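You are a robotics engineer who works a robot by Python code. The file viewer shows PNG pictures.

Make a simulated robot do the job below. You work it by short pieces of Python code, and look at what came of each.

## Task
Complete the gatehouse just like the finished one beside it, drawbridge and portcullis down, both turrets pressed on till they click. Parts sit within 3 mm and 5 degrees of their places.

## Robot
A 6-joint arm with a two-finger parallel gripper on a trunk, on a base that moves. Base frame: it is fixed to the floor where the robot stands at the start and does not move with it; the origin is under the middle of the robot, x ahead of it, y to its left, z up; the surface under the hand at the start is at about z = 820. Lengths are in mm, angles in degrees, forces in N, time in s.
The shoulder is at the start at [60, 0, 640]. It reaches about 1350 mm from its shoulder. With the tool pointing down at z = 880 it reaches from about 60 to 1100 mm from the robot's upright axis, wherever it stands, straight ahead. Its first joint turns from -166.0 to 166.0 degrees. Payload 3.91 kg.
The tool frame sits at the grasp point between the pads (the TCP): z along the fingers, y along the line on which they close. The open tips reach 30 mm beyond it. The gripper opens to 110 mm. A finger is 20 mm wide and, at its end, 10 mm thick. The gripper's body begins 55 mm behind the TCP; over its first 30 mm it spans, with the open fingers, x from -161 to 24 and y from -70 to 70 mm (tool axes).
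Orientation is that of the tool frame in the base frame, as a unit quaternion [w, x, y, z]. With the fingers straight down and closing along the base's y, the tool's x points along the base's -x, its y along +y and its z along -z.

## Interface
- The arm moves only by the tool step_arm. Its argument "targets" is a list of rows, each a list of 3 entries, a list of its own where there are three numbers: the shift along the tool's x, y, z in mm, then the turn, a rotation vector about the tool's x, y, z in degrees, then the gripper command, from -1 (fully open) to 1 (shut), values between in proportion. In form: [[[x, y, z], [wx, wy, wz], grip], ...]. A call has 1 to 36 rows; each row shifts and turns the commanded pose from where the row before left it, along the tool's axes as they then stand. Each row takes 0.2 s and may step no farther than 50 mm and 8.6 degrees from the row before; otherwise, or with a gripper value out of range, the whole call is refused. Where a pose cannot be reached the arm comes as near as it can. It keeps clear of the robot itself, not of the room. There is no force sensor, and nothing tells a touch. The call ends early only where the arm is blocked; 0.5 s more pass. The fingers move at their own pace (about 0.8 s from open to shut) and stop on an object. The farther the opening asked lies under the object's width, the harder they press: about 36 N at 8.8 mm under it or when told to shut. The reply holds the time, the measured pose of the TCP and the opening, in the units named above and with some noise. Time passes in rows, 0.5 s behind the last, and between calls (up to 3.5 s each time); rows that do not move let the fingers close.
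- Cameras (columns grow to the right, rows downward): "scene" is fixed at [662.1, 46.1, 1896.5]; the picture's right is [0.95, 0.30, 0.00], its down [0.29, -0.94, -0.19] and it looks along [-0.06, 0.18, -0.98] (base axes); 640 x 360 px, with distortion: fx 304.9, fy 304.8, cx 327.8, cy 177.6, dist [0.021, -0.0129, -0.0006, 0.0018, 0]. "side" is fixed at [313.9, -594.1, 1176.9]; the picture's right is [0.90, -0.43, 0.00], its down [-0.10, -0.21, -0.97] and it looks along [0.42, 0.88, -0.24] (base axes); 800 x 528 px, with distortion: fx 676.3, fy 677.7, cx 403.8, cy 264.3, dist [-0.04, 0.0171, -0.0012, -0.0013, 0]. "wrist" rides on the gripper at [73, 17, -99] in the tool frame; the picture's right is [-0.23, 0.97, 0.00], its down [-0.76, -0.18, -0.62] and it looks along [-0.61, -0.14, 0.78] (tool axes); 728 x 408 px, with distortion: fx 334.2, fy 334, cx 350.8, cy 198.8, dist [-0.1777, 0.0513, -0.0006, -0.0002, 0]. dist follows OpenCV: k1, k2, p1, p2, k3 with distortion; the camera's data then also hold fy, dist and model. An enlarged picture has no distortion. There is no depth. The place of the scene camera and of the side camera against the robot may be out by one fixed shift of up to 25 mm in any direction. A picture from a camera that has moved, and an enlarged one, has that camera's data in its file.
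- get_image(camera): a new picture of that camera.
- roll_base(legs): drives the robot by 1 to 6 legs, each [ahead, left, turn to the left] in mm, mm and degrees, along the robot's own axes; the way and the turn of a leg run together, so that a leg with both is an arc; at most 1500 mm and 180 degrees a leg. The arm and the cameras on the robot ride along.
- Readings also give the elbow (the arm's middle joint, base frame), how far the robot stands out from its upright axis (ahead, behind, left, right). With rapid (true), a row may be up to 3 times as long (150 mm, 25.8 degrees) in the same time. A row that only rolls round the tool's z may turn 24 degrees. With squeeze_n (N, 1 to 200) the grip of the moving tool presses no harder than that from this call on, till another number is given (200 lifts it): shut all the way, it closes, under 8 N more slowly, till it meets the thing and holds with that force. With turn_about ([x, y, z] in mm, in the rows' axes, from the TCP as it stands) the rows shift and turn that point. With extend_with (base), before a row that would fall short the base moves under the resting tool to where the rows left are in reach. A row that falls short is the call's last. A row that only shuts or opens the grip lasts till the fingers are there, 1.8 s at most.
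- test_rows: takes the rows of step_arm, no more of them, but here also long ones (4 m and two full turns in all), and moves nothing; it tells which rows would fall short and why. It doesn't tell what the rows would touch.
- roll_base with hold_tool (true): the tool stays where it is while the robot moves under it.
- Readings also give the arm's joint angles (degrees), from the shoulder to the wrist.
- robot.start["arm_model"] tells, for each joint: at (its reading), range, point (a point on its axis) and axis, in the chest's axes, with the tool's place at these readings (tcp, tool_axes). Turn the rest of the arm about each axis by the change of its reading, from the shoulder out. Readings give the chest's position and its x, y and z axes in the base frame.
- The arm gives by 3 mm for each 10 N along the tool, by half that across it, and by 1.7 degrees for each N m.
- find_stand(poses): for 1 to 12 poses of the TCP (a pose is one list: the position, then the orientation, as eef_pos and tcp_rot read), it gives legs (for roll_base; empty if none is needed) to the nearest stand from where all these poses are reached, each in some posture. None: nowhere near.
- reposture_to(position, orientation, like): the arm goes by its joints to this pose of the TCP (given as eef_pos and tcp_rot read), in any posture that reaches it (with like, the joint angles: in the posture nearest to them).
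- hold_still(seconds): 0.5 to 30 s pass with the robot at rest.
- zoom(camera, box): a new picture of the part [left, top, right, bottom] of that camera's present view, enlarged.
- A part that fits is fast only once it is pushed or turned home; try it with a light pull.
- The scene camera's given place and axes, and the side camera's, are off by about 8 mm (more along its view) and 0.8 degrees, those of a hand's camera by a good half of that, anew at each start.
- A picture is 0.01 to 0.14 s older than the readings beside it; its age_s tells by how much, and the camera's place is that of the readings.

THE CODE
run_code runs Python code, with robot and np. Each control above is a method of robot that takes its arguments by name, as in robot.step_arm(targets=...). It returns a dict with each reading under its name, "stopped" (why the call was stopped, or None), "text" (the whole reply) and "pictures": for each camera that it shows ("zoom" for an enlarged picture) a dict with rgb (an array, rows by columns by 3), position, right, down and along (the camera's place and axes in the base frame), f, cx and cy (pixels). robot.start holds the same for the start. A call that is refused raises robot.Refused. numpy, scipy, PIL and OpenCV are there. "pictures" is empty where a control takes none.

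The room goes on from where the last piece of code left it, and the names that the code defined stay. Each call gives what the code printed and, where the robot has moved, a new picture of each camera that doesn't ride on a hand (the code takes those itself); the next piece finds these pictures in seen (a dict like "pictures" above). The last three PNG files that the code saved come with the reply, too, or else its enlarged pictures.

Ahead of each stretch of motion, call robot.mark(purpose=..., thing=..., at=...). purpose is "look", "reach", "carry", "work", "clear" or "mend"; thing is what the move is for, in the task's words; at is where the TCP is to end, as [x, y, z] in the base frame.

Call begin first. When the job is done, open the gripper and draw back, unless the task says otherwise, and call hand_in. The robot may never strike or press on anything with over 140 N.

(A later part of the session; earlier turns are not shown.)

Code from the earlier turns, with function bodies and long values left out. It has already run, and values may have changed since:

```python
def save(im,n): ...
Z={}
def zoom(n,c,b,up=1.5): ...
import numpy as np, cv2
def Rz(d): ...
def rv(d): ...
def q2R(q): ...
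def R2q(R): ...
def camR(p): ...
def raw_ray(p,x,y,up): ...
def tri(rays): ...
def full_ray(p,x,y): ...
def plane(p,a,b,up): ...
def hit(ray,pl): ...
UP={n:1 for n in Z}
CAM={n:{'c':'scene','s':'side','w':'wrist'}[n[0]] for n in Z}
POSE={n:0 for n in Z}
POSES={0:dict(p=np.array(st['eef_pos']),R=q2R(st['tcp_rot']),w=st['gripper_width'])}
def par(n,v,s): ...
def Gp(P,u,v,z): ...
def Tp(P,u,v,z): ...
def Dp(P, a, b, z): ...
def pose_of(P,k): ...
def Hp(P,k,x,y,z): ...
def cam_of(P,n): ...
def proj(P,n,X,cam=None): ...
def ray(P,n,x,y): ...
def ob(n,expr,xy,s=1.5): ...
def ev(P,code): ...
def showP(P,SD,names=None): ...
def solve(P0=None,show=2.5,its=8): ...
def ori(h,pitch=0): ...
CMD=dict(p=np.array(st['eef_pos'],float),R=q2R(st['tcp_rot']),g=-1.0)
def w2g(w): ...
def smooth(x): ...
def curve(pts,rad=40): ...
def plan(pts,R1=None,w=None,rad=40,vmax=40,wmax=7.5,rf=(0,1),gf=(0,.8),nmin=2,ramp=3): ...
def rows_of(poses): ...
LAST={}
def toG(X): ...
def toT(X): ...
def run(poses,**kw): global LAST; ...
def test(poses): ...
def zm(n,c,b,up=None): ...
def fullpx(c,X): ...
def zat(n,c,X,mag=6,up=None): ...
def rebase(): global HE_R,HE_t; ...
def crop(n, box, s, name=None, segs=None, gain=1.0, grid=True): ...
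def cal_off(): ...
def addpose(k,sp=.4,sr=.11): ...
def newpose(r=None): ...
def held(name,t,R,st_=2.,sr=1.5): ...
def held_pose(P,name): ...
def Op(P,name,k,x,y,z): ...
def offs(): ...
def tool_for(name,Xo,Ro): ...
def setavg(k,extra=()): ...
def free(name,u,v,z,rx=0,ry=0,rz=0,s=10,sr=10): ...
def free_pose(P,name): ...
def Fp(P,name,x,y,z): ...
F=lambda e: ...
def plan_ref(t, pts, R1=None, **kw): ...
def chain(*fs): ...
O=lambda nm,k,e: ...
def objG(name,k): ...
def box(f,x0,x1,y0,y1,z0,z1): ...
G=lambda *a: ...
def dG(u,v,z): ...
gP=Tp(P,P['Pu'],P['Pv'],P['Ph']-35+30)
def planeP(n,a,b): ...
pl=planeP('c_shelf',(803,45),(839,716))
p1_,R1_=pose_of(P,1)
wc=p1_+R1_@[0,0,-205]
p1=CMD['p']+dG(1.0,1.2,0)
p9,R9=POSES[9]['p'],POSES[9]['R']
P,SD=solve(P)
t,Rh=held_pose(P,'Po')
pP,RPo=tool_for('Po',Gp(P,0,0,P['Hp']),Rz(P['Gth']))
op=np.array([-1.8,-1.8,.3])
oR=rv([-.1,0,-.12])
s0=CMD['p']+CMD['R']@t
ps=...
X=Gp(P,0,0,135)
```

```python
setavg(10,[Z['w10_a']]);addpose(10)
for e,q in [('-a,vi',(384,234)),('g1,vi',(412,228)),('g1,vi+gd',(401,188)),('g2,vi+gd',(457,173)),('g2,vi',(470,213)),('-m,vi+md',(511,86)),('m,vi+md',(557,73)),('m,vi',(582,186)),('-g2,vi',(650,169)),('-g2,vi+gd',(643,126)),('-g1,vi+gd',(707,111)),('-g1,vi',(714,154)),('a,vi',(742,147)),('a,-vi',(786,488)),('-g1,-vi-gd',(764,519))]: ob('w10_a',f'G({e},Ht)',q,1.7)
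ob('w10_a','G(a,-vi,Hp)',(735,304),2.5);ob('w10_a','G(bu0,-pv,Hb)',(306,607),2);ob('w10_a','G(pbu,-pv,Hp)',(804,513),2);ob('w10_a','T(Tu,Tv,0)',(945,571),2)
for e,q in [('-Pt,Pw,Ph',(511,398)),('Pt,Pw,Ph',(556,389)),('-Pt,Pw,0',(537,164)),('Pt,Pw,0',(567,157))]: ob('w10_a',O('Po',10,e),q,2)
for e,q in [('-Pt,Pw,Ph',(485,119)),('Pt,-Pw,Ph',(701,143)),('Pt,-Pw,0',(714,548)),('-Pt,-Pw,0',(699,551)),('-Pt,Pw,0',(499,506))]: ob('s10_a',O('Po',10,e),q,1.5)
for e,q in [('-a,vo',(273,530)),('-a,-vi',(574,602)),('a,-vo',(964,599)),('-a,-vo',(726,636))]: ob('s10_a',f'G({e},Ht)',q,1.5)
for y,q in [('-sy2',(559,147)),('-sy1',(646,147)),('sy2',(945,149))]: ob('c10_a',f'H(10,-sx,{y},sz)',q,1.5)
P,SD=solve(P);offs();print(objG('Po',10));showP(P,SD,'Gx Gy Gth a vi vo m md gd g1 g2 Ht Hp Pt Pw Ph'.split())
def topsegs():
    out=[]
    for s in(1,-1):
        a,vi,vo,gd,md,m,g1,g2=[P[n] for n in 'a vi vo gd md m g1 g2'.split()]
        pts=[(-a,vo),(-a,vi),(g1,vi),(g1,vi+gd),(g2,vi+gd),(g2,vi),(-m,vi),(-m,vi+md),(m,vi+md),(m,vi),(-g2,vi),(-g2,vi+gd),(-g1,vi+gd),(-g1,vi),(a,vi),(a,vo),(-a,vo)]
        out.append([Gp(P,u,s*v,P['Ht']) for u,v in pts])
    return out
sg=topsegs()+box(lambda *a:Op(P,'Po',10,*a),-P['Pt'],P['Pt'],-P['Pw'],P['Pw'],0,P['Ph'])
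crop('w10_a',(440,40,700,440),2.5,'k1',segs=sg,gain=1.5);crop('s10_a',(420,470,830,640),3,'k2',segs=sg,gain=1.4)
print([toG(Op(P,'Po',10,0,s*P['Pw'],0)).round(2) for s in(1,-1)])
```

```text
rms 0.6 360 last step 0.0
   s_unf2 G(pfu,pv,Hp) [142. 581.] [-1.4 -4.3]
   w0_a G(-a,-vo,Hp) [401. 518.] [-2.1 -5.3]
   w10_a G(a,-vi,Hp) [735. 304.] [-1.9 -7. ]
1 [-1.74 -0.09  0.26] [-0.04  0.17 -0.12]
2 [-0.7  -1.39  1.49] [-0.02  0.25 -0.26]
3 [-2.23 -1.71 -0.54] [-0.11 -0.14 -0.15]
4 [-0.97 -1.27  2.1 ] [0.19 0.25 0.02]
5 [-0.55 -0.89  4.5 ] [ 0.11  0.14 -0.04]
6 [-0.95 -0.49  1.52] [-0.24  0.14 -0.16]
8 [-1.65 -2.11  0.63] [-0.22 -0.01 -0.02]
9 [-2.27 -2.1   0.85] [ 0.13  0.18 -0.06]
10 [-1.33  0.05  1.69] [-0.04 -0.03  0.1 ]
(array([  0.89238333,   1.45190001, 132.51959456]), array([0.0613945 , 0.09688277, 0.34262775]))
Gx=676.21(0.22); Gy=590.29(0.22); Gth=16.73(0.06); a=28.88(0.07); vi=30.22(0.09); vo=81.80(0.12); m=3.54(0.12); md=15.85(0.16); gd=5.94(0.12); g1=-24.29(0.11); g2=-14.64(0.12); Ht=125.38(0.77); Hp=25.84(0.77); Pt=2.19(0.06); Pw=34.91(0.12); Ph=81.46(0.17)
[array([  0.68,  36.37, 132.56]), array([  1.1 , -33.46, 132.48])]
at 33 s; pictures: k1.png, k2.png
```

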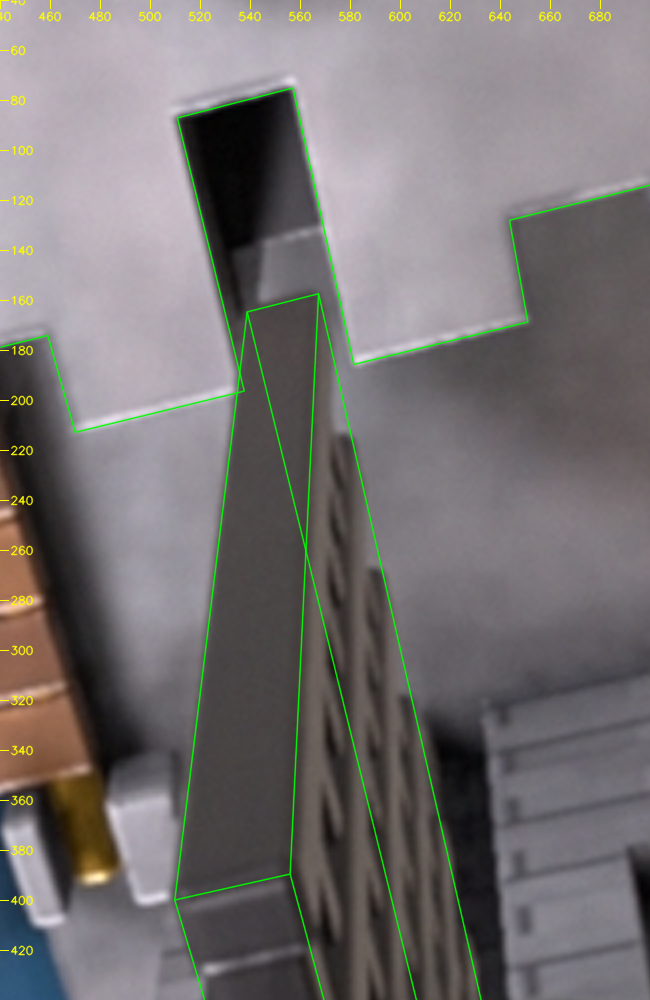

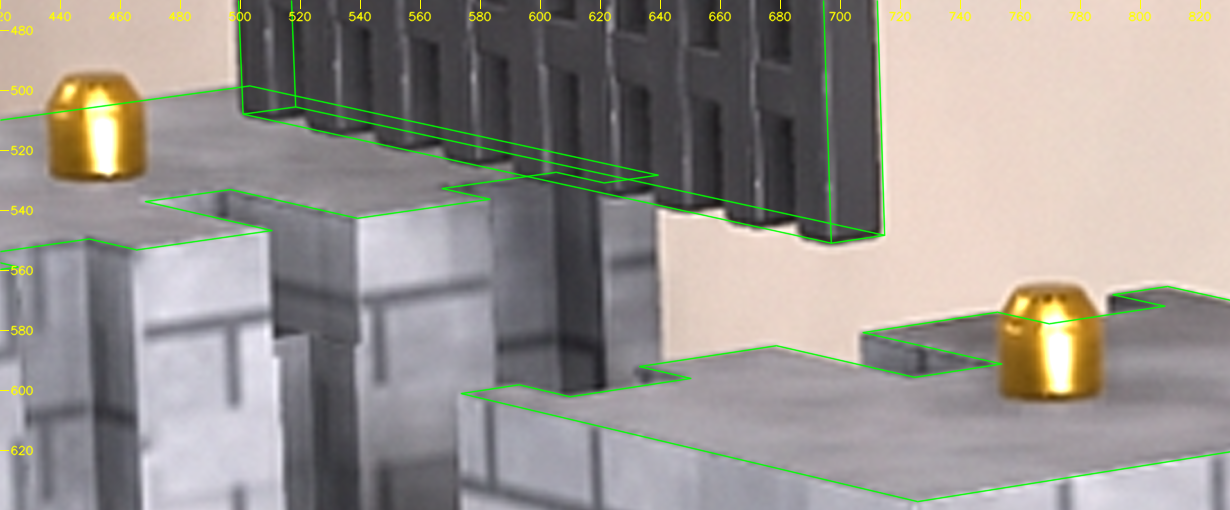

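```python
def Gplane(axis,val):
    e=np.eye(3)[axis];return Gp(P,*(e*val)),Rz(P['Gth'])@e
print('ledge',[toG(hit(ray(P,'w10_a',*q),Gplane(1,36.2))).round(1) for q in[(532,139),(569,131)]],[toG(hit(ray(P,'s10_a',*q),Gplane(1,P['vi']))).round(1) for q in[(510.5,583),(514,583),(537,584),(539,584)]])
def correct(name,k,target,rot=(0,0,0)):
    # command-space pose of the held thing's origin that brings it to target (G frame)
    x,r=objG(name,k);t,_=held_pose(P,name)
    RGm=Rz(P['Gth']);dR=RGm@rv(rot)@rv(r).T@RGm.T
    return t,CMD['p']+CMD['R']@t+RGm@(np.array(target)-x),dR@CMD['R']
t,X1,R1=correct('Po',10,[0,0,119])
ps=plan_ref(t,[X1+[0,0,10.5],X1],R1,rad=2,vmax=4,rf=(0,.3))
run(ps);k=newpose()
zm('w11_a','wrist',[230,10,470,190]);zat('s11_a','side',X+[0,0,25],6)
```

```text
ledge [array([ -3.3,  36.2, 114.7]), array([  2.9,  36.2, 115.6])] [array([ -3.9,  30.2, 117.7]), array([ -3. ,  30.2, 117.6]), array([  2.6,  30.2, 116.7]), array([  3.1,  30.2, 116.6])]
t=34.9 rows=6 stopped=None pos=[676.2, 589.1, 1017.6] err=[-1.33 -1.35  3.39] rot err=[-0.04  0.17 -0.05] width=4.1 joints=[-43.8, 26.2, 0.0, 60.8, -0.2, 93.0, 117.3]
pose 11 mean reading minus command [-1.64 -1.61  3.39] [0.04 0.06 0.03] G [ -0.7  -1.3 197.3]
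w11_a (409, 728, 3) 696.2 365.7 426.9
s11_a (525, 800, 3) 4033.2 974.9 627.6
at 35 s; pictures: scene, side, w11_a.png, s11_a.png
```

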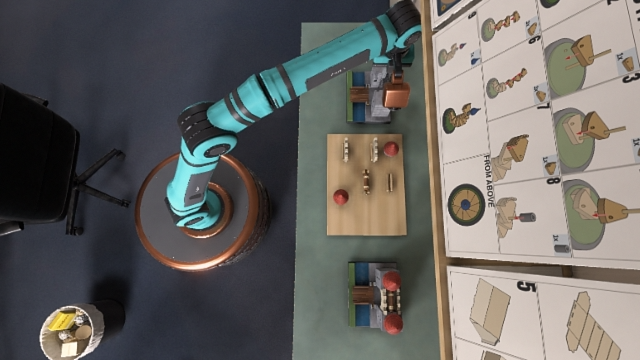

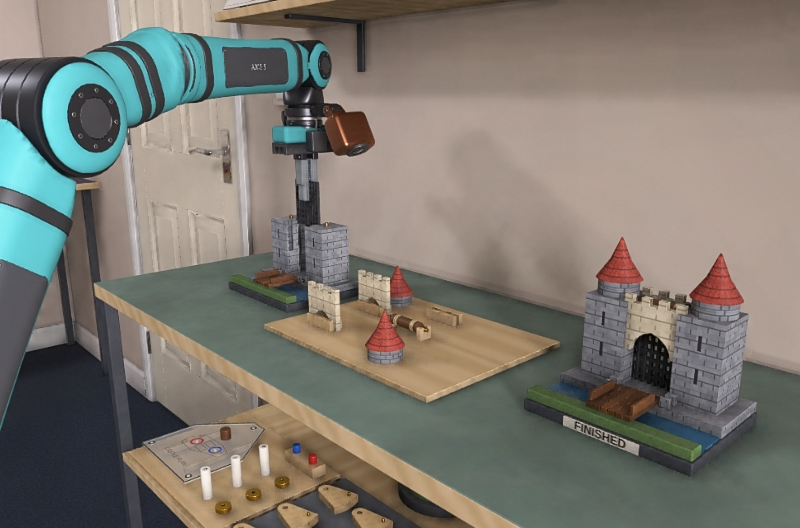

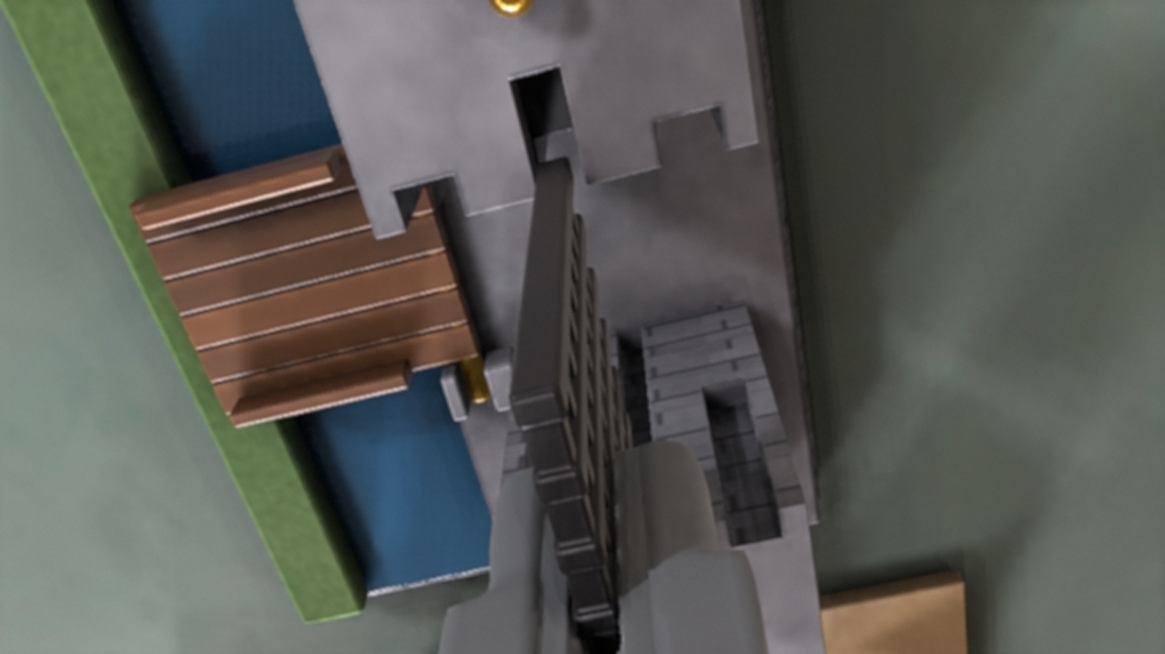

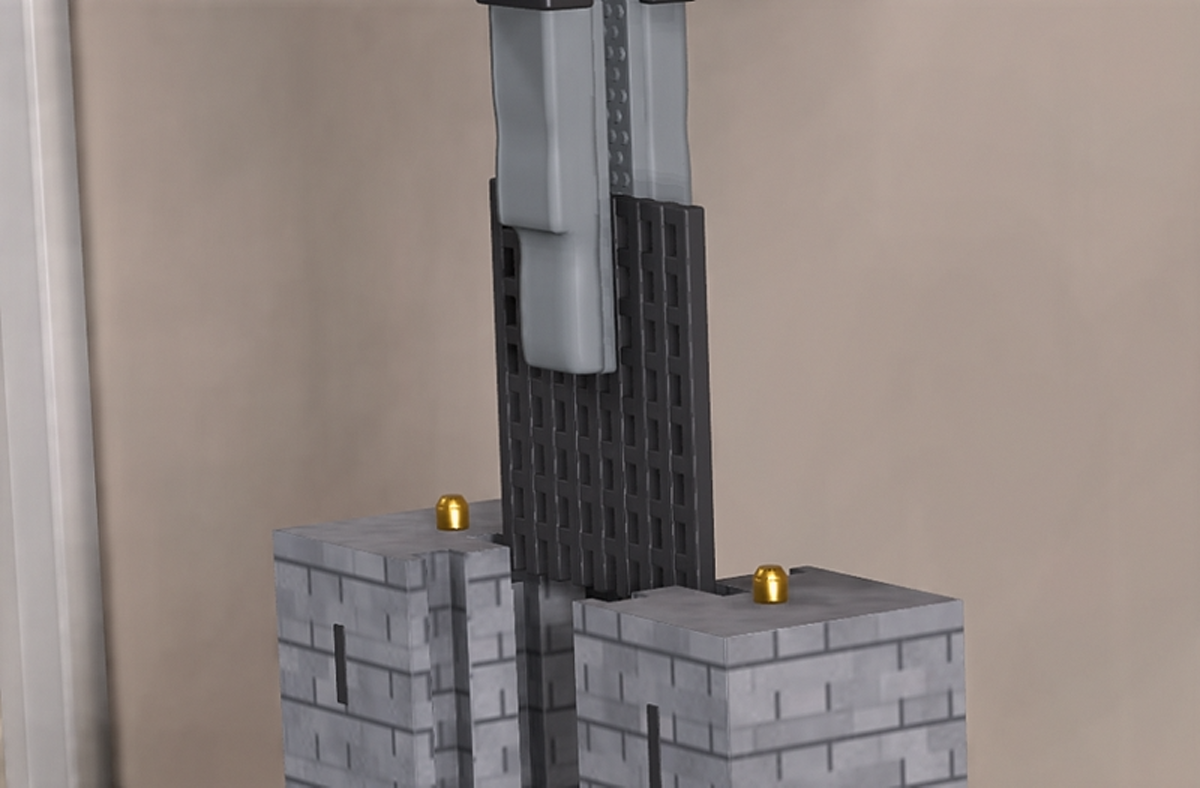

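```python
setavg(11,[Z['w11_a']]);addpose(11)
TOPK=['-a,vi','g1,vi','g1,vi+gd','g2,vi+gd','g2,vi','-m,vi+md','m,vi+md','m,vi','-g2,vi','-g2,vi+gd','-g1,vi+gd','-g1,vi','a,vi','a,-vi','-g1,-vi-gd']
for e,q in zip(TOPK,[(376,239),(405,233),(393,190),(454,174),(467,216),(509,80),(559,66),(587,184),(660,166),(653,120),(720,105),(728,150),(758,143),(805,504),(781,537)]): ob('w11_a',f'G({e},Ht)',q,1.7)
ob('w11_a','G(bu0,-pv,Hb)',(305,623),2);ob('w11_a','G(pbu,-pv,Hp)',(819,523),2);ob('w11_a','T(Tu,Tv,0)',(964,580),2)
for e,q in [('-Pt,Pw,Ph',(511,398)),('Pt,Pw,Ph',(556,389)),('-Pt,Pw,0',(537,164)),('Pt,Pw,0',(567,157))]: ob('w11_a',O('Po',11,e),q,2)
for e,q in [('-Pt,Pw,Ph',(489.5,180)),('Pt,-Pw,Ph',(704,207))]: ob('s11_a',O('Po',11,e),q,1.5)
P,SD=solve(P);offs();print(objG('Po',11))
sg=topsegs()+box(lambda *a:Op(P,'Po',11,*a),-P['Pt'],P['Pt'],-P['Pw'],P['Pw'],0,P['Ph'])
crop('w11_a',(470,50,650,230),4,'k1',segs=sg,gain=1.5);crop('s11_a',(460,470,790,640),3,'k2',segs=sg,gain=1.8)
print([toG(Op(P,'Po',11,0,s*P['Pw'],0)).round(2) for s in(1,-1)])
```

```text
rms 0.6 384 last step 0.0
   s_unf2 G(pfu,pv,Hp) [142. 581.] [-1.4 -4.3]
   w0_a G(-a,-vo,Hp) [401. 518.] [-2.2 -5.4]
   w10_a G(a,-vi,Hp) [735. 304.] [-2.1 -7.1]
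1 [-1.73 -0.11  0.25] [-0.05  0.16 -0.11]
2 [-0.68 -1.41  1.48] [-0.02  0.25 -0.26]
3 [-2.25 -1.7  -0.49] [-0.11 -0.14 -0.15]
4 [-0.98 -1.26  2.14] [0.19 0.25 0.02]
5 [-0.56 -0.88  4.54] [ 0.11  0.14 -0.04]
6 [-0.96 -0.48  1.57] [-0.24  0.14 -0.16]
8 [-1.63 -2.09  0.64] [-0.22 -0.01 -0.01]
9 [-2.24 -2.08  0.88] [ 0.14  0.17 -0.06]
10 [-1.37  0.06  1.82] [-0.02 -0.03  0.12]
11 [-1.6  -1.67  3.07] [-0.02  0.07 -0.02]
(array([ -0.86758699,  -1.52202247, 120.33474403]), array([ 0.02954634,  0.12467852, -0.13205488]))
[array([ -0.79,  33.39, 120.35]), array([ -0.95, -36.44, 120.32])]
at 35 s; pictures: k1.png, k2.png
```

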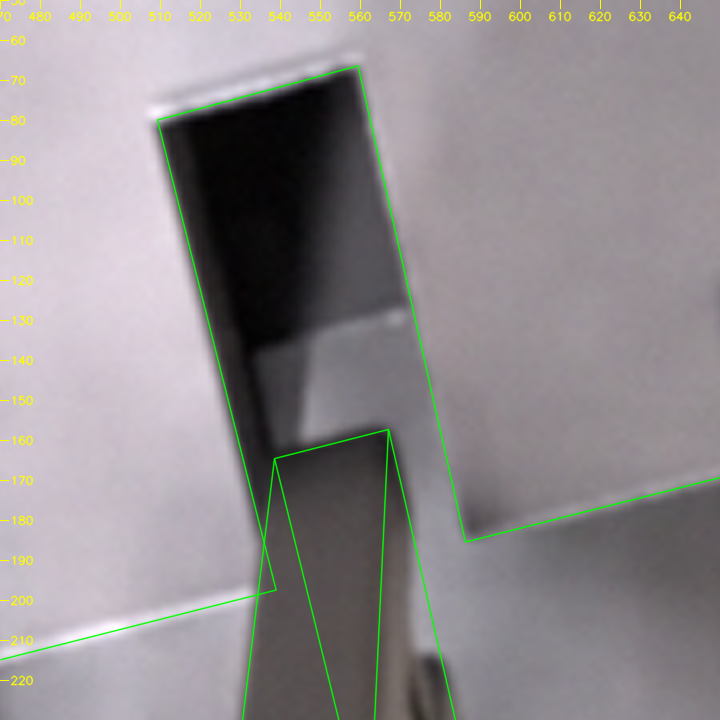

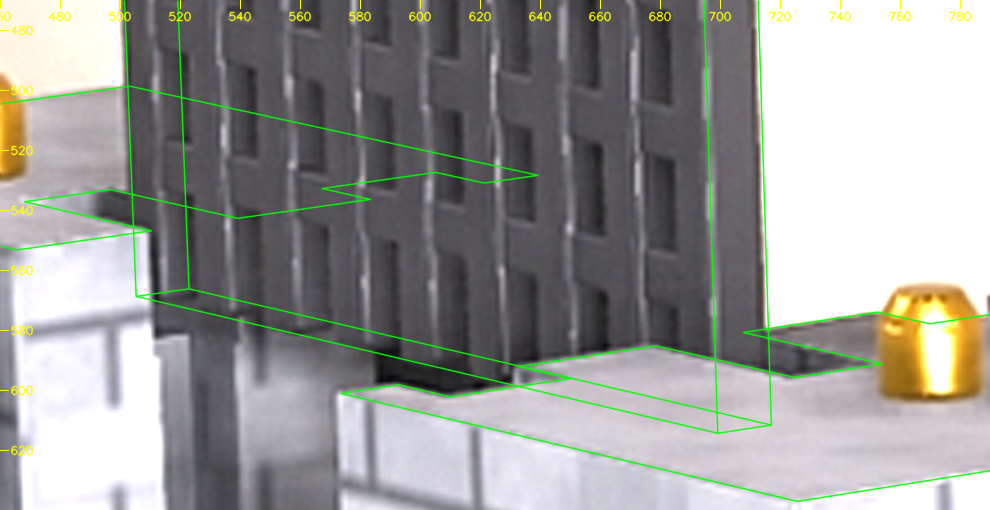

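```python
zm('w11_b','wrist',[230,10,470,190]);zat('s11_b','side',X+[0,0,25],6)
def shift(a,b,bx):
    x0,y0,x1,y1=[int(v/UP[a]) for v in bx]
    A=cv2.cvtColor(Z[a]['rgb'],cv2.COLOR_RGB2GRAY).astype(np.float32);B=cv2.cvtColor(Z[b]['rgb'],cv2.COLOR_RGB2GRAY).astype(np.float32)
    T_=A[y0:y1,x0:x1];R=cv2.matchTemplate(B,T_,cv2.TM_CCOEFF_NORMED);_,mv,_,(x,y)=cv2.minMaxLoc(R)
    def sub(l,c,r): return .5*(l-r)/(l-2*c+r)
    dx=sub(*R[y,x-1:x+2]) if 0<x<R.shape[1]-1 else 0;dy=sub(*R[y-1:y+2,x]) if 0<y<R.shape[0]-1 else 0
    return np.array([x+dx-x0,y+dy-y0])*UP[a],round(mv,3)
print(shift('w11_a','w11_b',(360,40,770,200)),shift('s11_a','s11_b',(470,100,730,400)))
print(Z['w11_a']['position'],Z['w11_b']['position'],POSES[11]['img']['position'])
print(LAST['text'])
```

```text
w11_b (409, 728, 3) 696.2 365.7 426.9
s11_b (525, 800, 3) 4033.2 974.9 627.6
(array([ 0.00144043, -0.00085449], dtype=float32), 1.0) (array([0.        , 0.00375366], dtype=float32), 1.0)
[ 671.6  664.  1116.2] [ 671.6  664.  1116.2] [ 671.6  664.  1116.2]
time: 34.9
eef_pos: [676.2, 589.1, 1017.6]
tcp_rot: [0.001, 0.599, 0.801, -0.003]
gripper_width: 4.1
joint angles: [-43.8, 26.2, 0.0, 60.8, -0.2, 93.0, 117.3]
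elbow: [281.8, 210.5, 1150.7]
joints allow a turn about the tool's z of: [50.0, -290.0]
robot x, y, heading: [-0.4, -7.9, -0.1]
stands out: [755.0, 305.0, 690.0, 305.0]
chest position: [62.6, 1.6, 638.3]
chest axes: [[1.0, 0.0, -0.004], [0.0, 1.0, -0.0029], [0.004, 0.0029, 1.0]]
at 35 s; pictures: w11_b.png, s11_b.png
```

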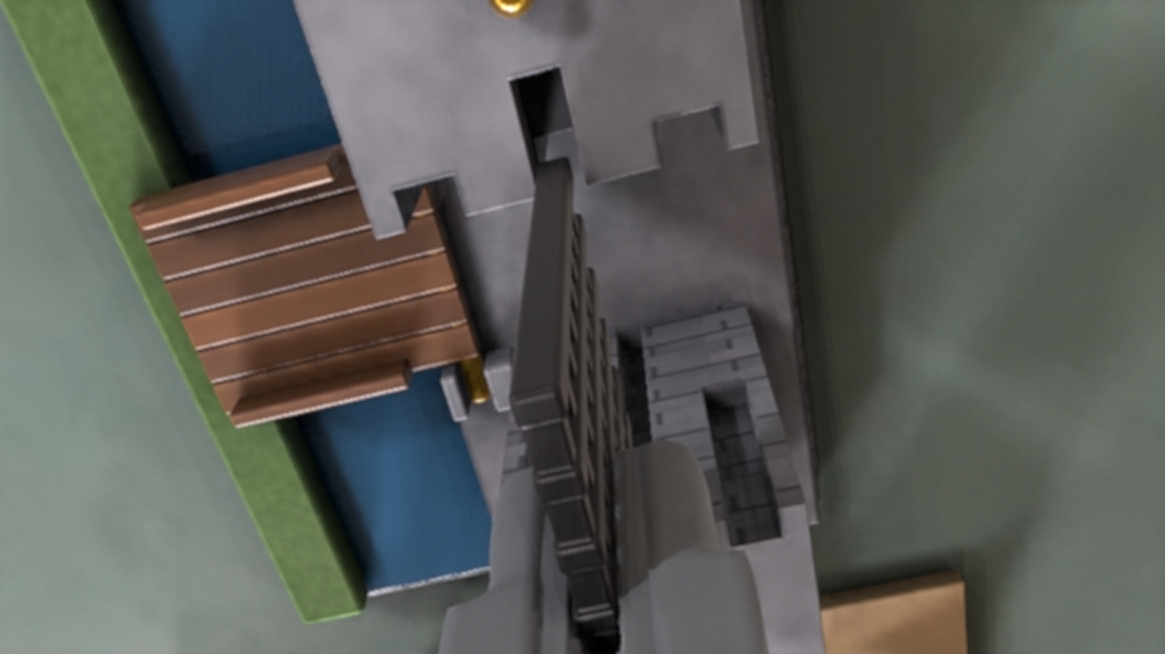

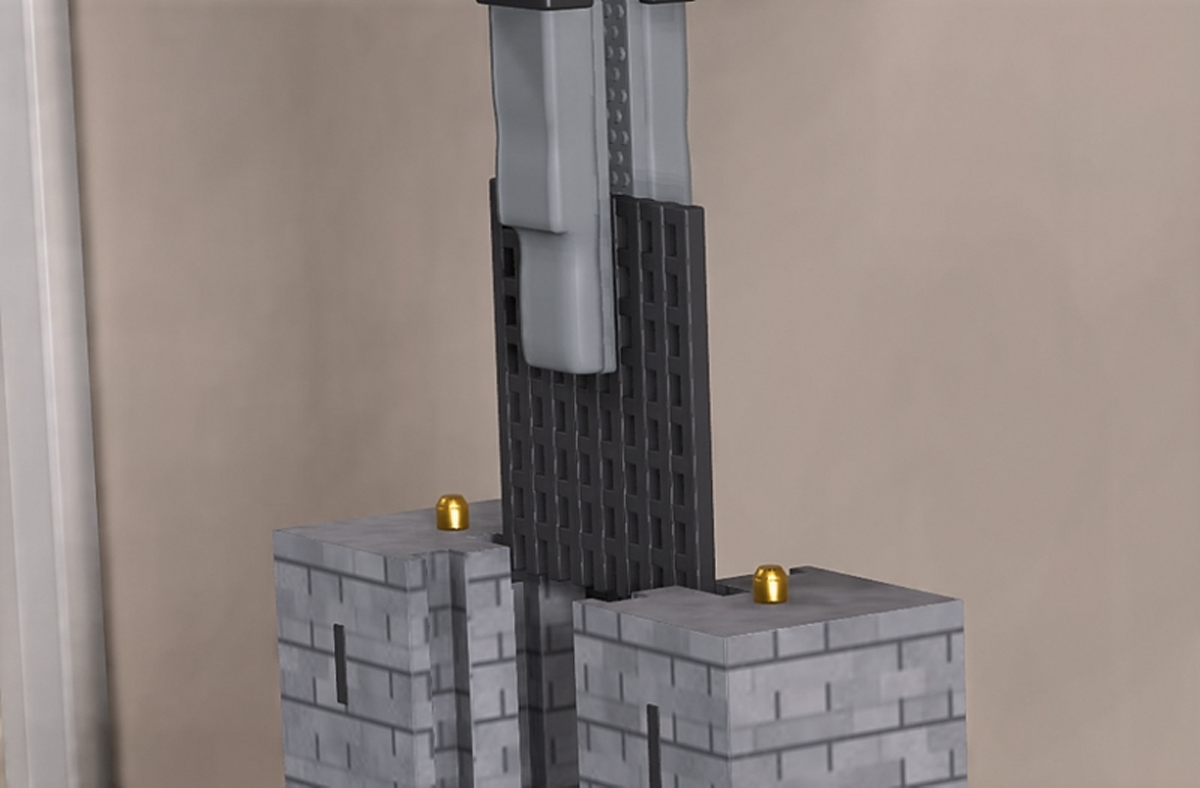

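```python
t,X1,R1=correct('Po',11,[0,0,111])
ps=plan_ref(t,[X1+[0,0,8.6],X1],R1,rad=.8,vmax=2.5,rf=(0,.3))
run(ps);k=newpose()
zm('w12_a','wrist',[230,10,470,190]);zat('s12_a','side',X+[0,0,25],6)
print(shift('w11_a','w12_a',(500,200,580,420)),shift('s11_a','s12_a',(470,100,730,400)))
```

```text
t=36.5 rows=7 stopped=None pos=[677.8, 590.4, 1006.3] err=[ 0.05 -1.75  1.43] rot err=[-0.07  0.45 -0.34] width=4.1 joints=[-43.8, 26.2, 0.0, 61.8, -0.2, 92.0, 117.4]
pose 12 mean reading minus command [-0.81 -1.42  1.91] [-0.03  0.3  -0.23] G [  0.9   0.2 186.5]
w12_a (409, 728, 3) 696.2 365.7 426.9
s12_a (525, 800, 3) 4033.2 974.9 627.6
(array([-2.9949708, 25.46648  ], dtype=float32), 0.91) (array([ 3.988266, 50.636948], dtype=float32), 0.987)
at 37 s; pictures: scene, side, w12_a.png, s12_a.png
```

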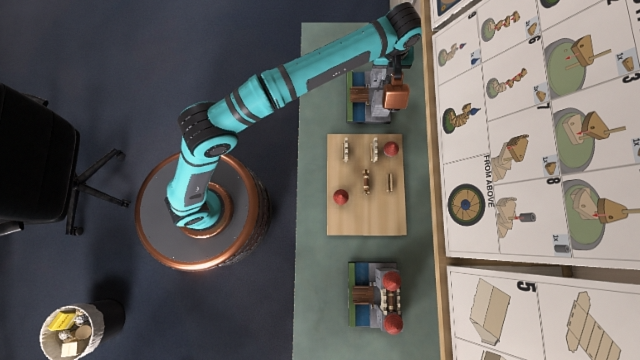

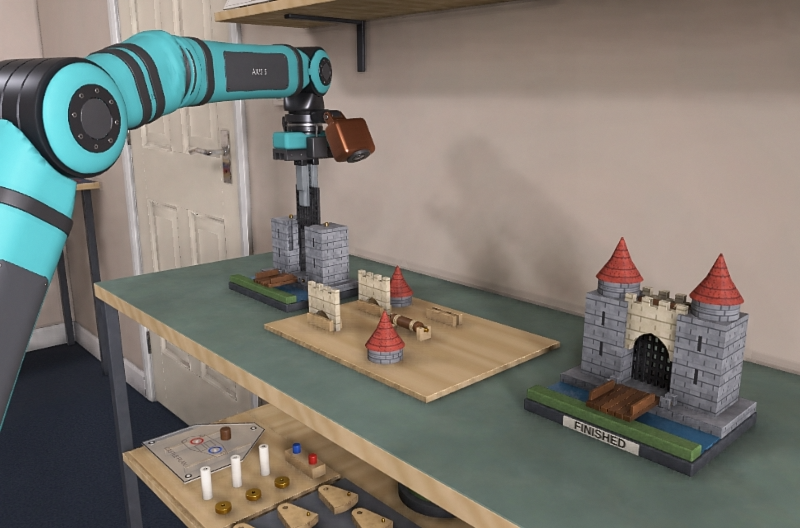

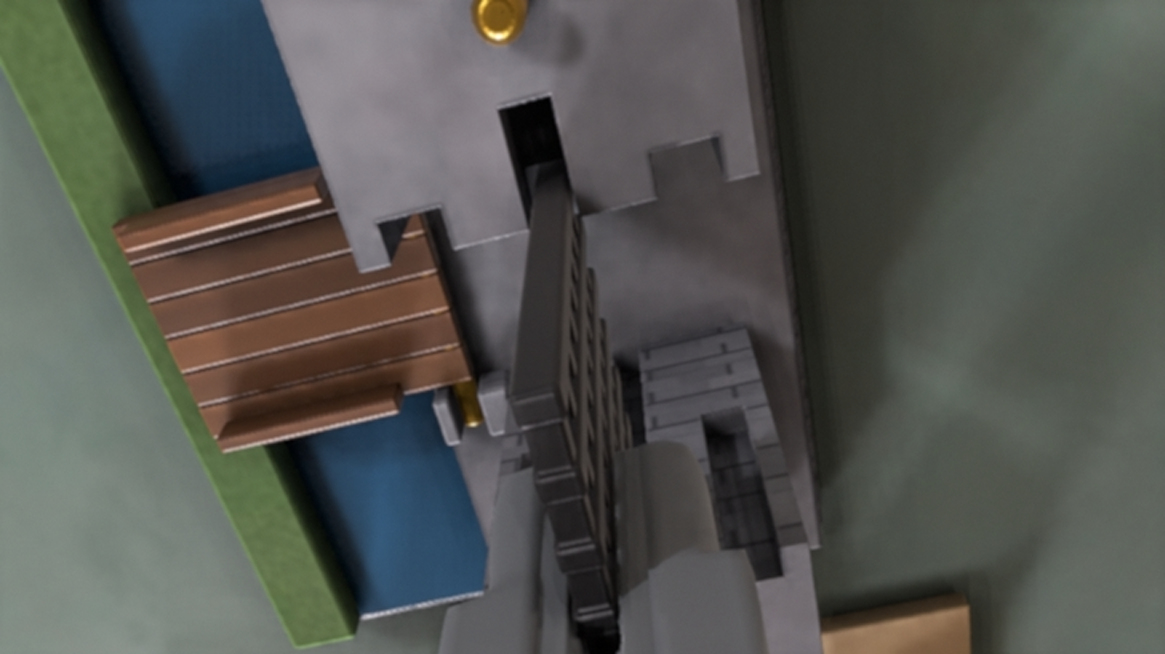

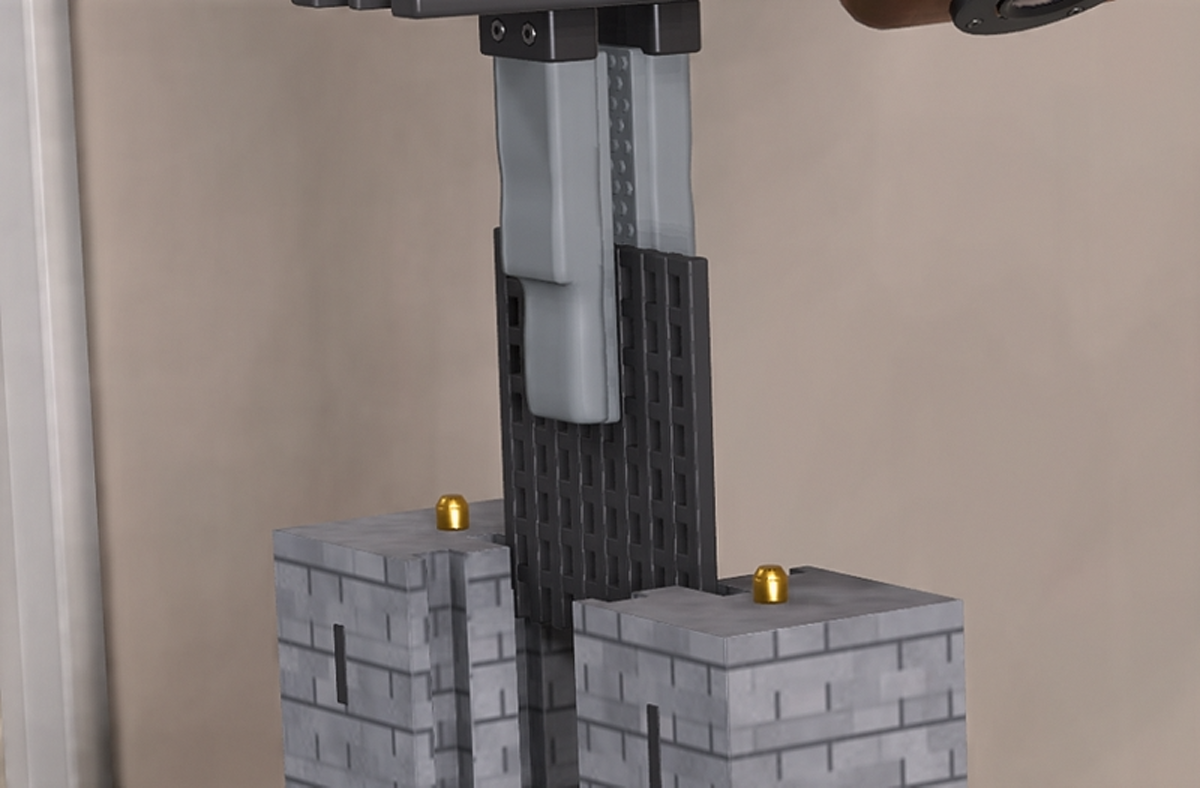

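```python
setavg(12,[Z['w12_a']]);addpose(12)
for e,q in zip(TOPK,[(360,273),(391,266),(377,223),(442,205),(455,251),(498,108),(552,94),(582,217),(657,199),(649,151),(718,135),(727,181),(760,174),(808,543),(784,576)]): ob('w12_a',f'G({e},Ht)',q,1.7)
ob('w12_a','G(bu0,-pv,Hb)',(295,649),2);ob('w12_a','G(pbu,-pv,Hp)',(821,547),2);ob('w12_a','T(Tu,Tv,0)',(969,602),2)
for e,q in [('-Pt,Pw,Ph',(511,398)),('Pt,Pw,Ph',(556,389))]: ob('w12_a',O('Po',12,e),q,2)
for e,q in [('-Pt,Pw,Ph',(493.5,230)),('Pt,-Pw,Ph',(708,258))]: ob('s12_a',O('Po',12,e),q,1.5)
P,SD=solve(P);print(objG('Po',12))
t,X1,R1=correct('Po',12,[0,0,P['Hp']])
x,_=objG('Po',12)
ps=plan_ref(t,[X1+[0,0,x[2]-P['Hp']-4],X1],R1,rad=3,vmax=12,rf=(0,.3),ramp=4)
run(ps);k=newpose()
zm('w13_a','wrist',[200,10,540,250]);zat('s13_a','side',Gp(P,0,0,85),6)
```

```text
rms 0.6 406 last step 0.0
   s_unf2 G(pfu,pv,Hp) [142. 581.] [-1.3 -4.3]
   w0_a G(-a,-vo,Hp) [401. 518.] [-2.3 -5.4]
   w10_a G(a,-vi,Hp) [735. 304.] [-2.2 -7.1]
(array([  0.34823897,  -0.28968147, 109.8571831 ]), array([-0.02406786,  0.20745218, -0.13550878]))
t=39.2 rows=11 stopped=None pos=[676.0, 591.3, 922.4] err=[-1.08 -0.91  1.37] rot err=[-0.06  0.01 -0.32] width=4.1 joints=[-43.9, 25.7, 0.0, 71.4, -0.4, 82.6, 117.5]
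pose 13 mean reading minus command [-0.93 -1.76  2.17] [-0.03 -0.03 -0.29] G [-0.00e+00  1.00e-01  1.03e+02]
w13_a (409, 728, 3) 512.3 328.1 324.8
s13_a (525, 800, 3) 4030.7 965.7 382.9
at 39 s; pictures: scene, side, w13_a.png, s13_a.png
```

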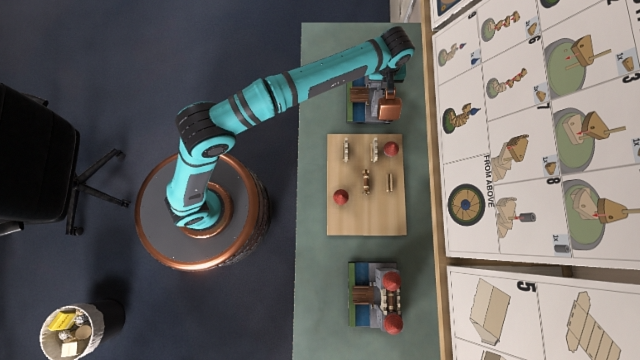

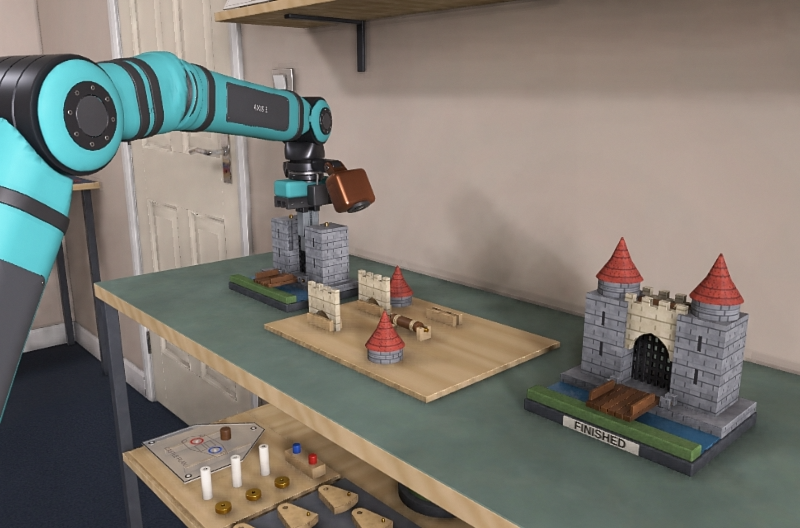

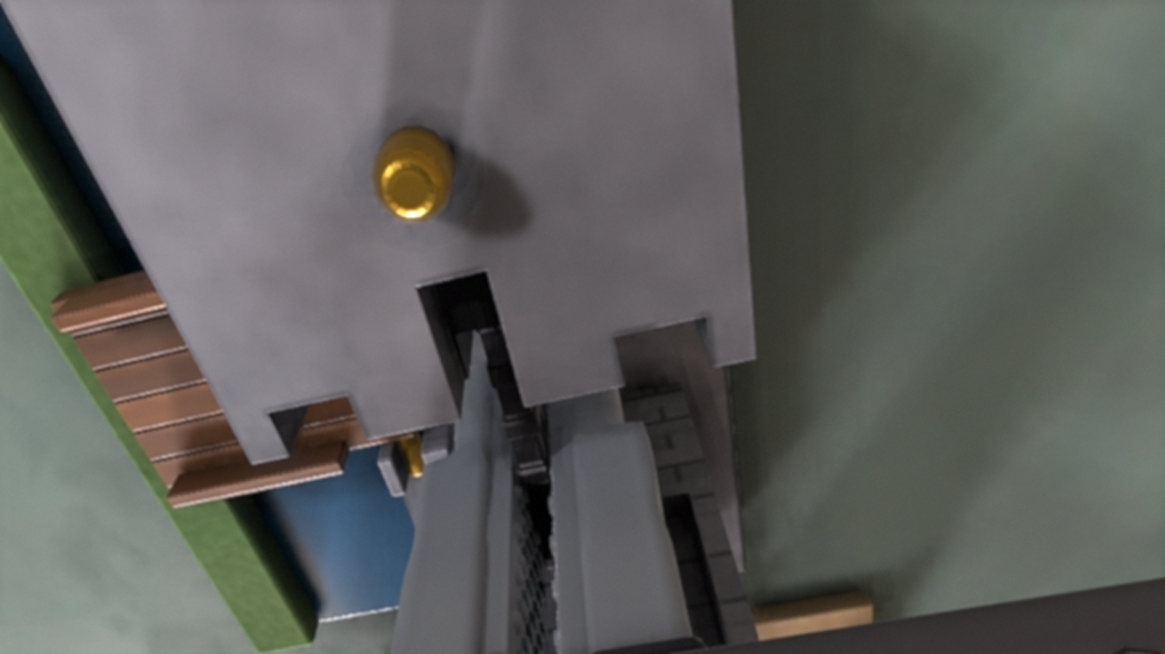

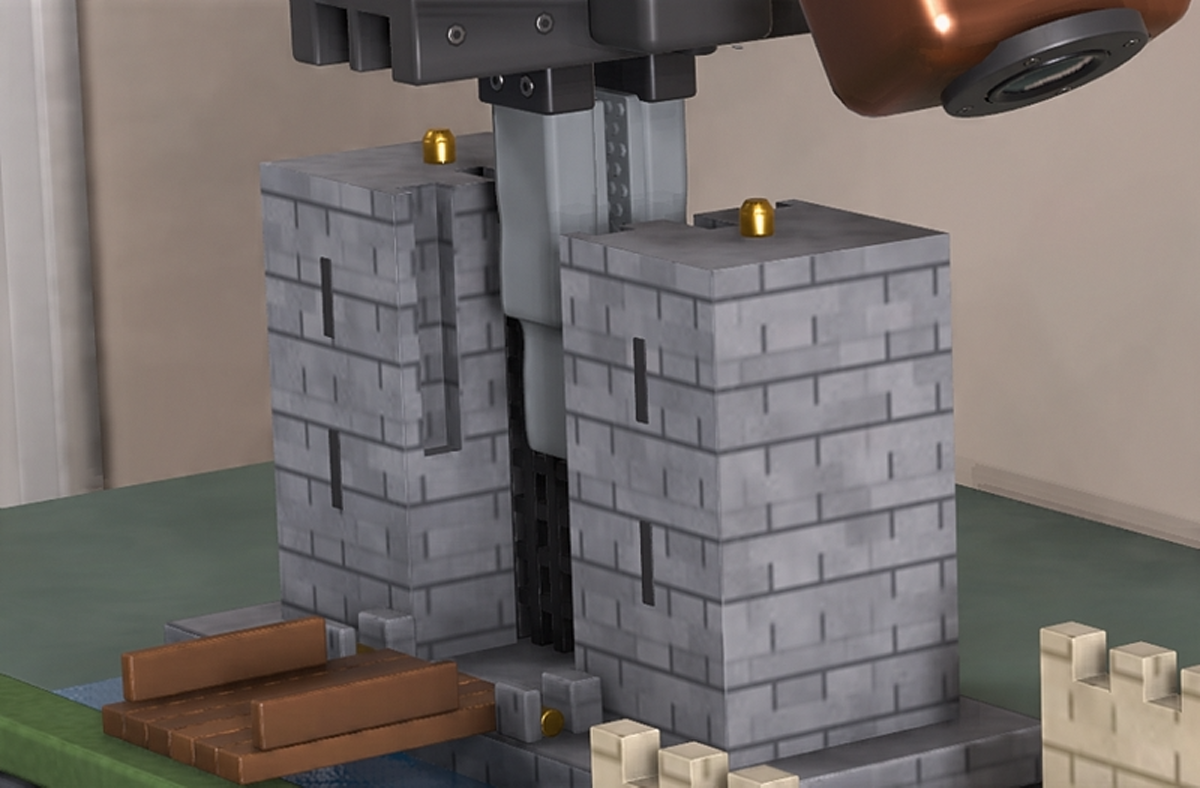

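```python
robot.mark(purpose='clear',thing='portcullis',at=(CMD['p']+[0,0,75]).round(1).tolist())
run([(CMD['p'],CMD['R'],w2g(16))])
gL=Tp(P,P['Lu'],P['Lv'],P['Lh']-8.5+30)
op=np.array([-1.4,-1.6,1.2]);oR=rv([-.05,.1,-.12])
a1=CMD['p']+[0,0,78];a2=Gp(P,-22,-140,181);a4=gL-op;a3=a4+[0,0,70]
ps=plan([a1,a2,a3,a4],oR.T@ori(P['Tth']+90),w=32,rad=[30,50,45],vmax=36,gf=(.1,.5),ramp=4)
print(np.array([np.r_[toG(p+R@[0,0,30]),55*(1-g)] for p,R,g in ps]).round())
robot.mark(purpose='reach',thing='windlass',at=gL.round(1).tolist())
run(ps);k=newpose()
zm('w14_a','wrist',[200,10,540,250]);zat('s14_a','side',gL+[0,0,10],5);zat('c14_a','scene',Gp(P,0,0,100),6)
```

```text
t=39.7 rows=1 stopped=None pos=[675.2, 590.8, 922.4] err=[-1.88 -1.41  1.37] rot err=[-0.15  0.07 -0.22] width=15.8 joints=[-43.9, 25.8, 0.0, 71.2, -0.4, 82.7, 117.5]
[[   2.    1.   77.   16.]
 [   2.    1.   92.   16.]
 [   2.    1.  115.   16.]
 [  -0.   -9.  144.   19.]
 [  -6.  -42.  149.   22.]
 [ -11.  -76.  150.   25.]
 [ -17. -110.  150.   28.]
 [ -22. -144.  146.   31.]
 [ -27. -177.  137.   32.]
 [ -32. -209.  125.   32.]
 [ -37. -241.  113.   32.]
 [ -41. -273.  101.   32.]
 [ -46. -302.   84.   32.]
 [ -48. -318.   56.   32.]
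 [ -48. -320.   33.   32.]
 [ -48. -320.   19.   32.]
 [ -48. -320.   13.   32.]]
t=43.6 rows=17 stopped=None pos=[718.6, 266.0, 864.5] err=[-3.22 -3.73  1.71] rot err=[-0.14  0.17 -0.53] width=32.3 joints=[-22.0, 12.6, 0.0, 96.5, 0.0, 70.8, 95.4]
pose 14 mean reading minus command [-3.22 -3.78  1.94] [-0.13  0.14 -0.53] G [ -52.7 -322.9   44.5]
w14_a (409, 728, 3) 512.3 328.1 324.8
s14_a (525, 800, 3) 3376.6 388.5 71.5
c14_a (358, 640, 3) 1825.5 -5.4 731.5
at 44 s; pictures: scene, side, w14_a.png, s14_a.png, c14_a.png
```

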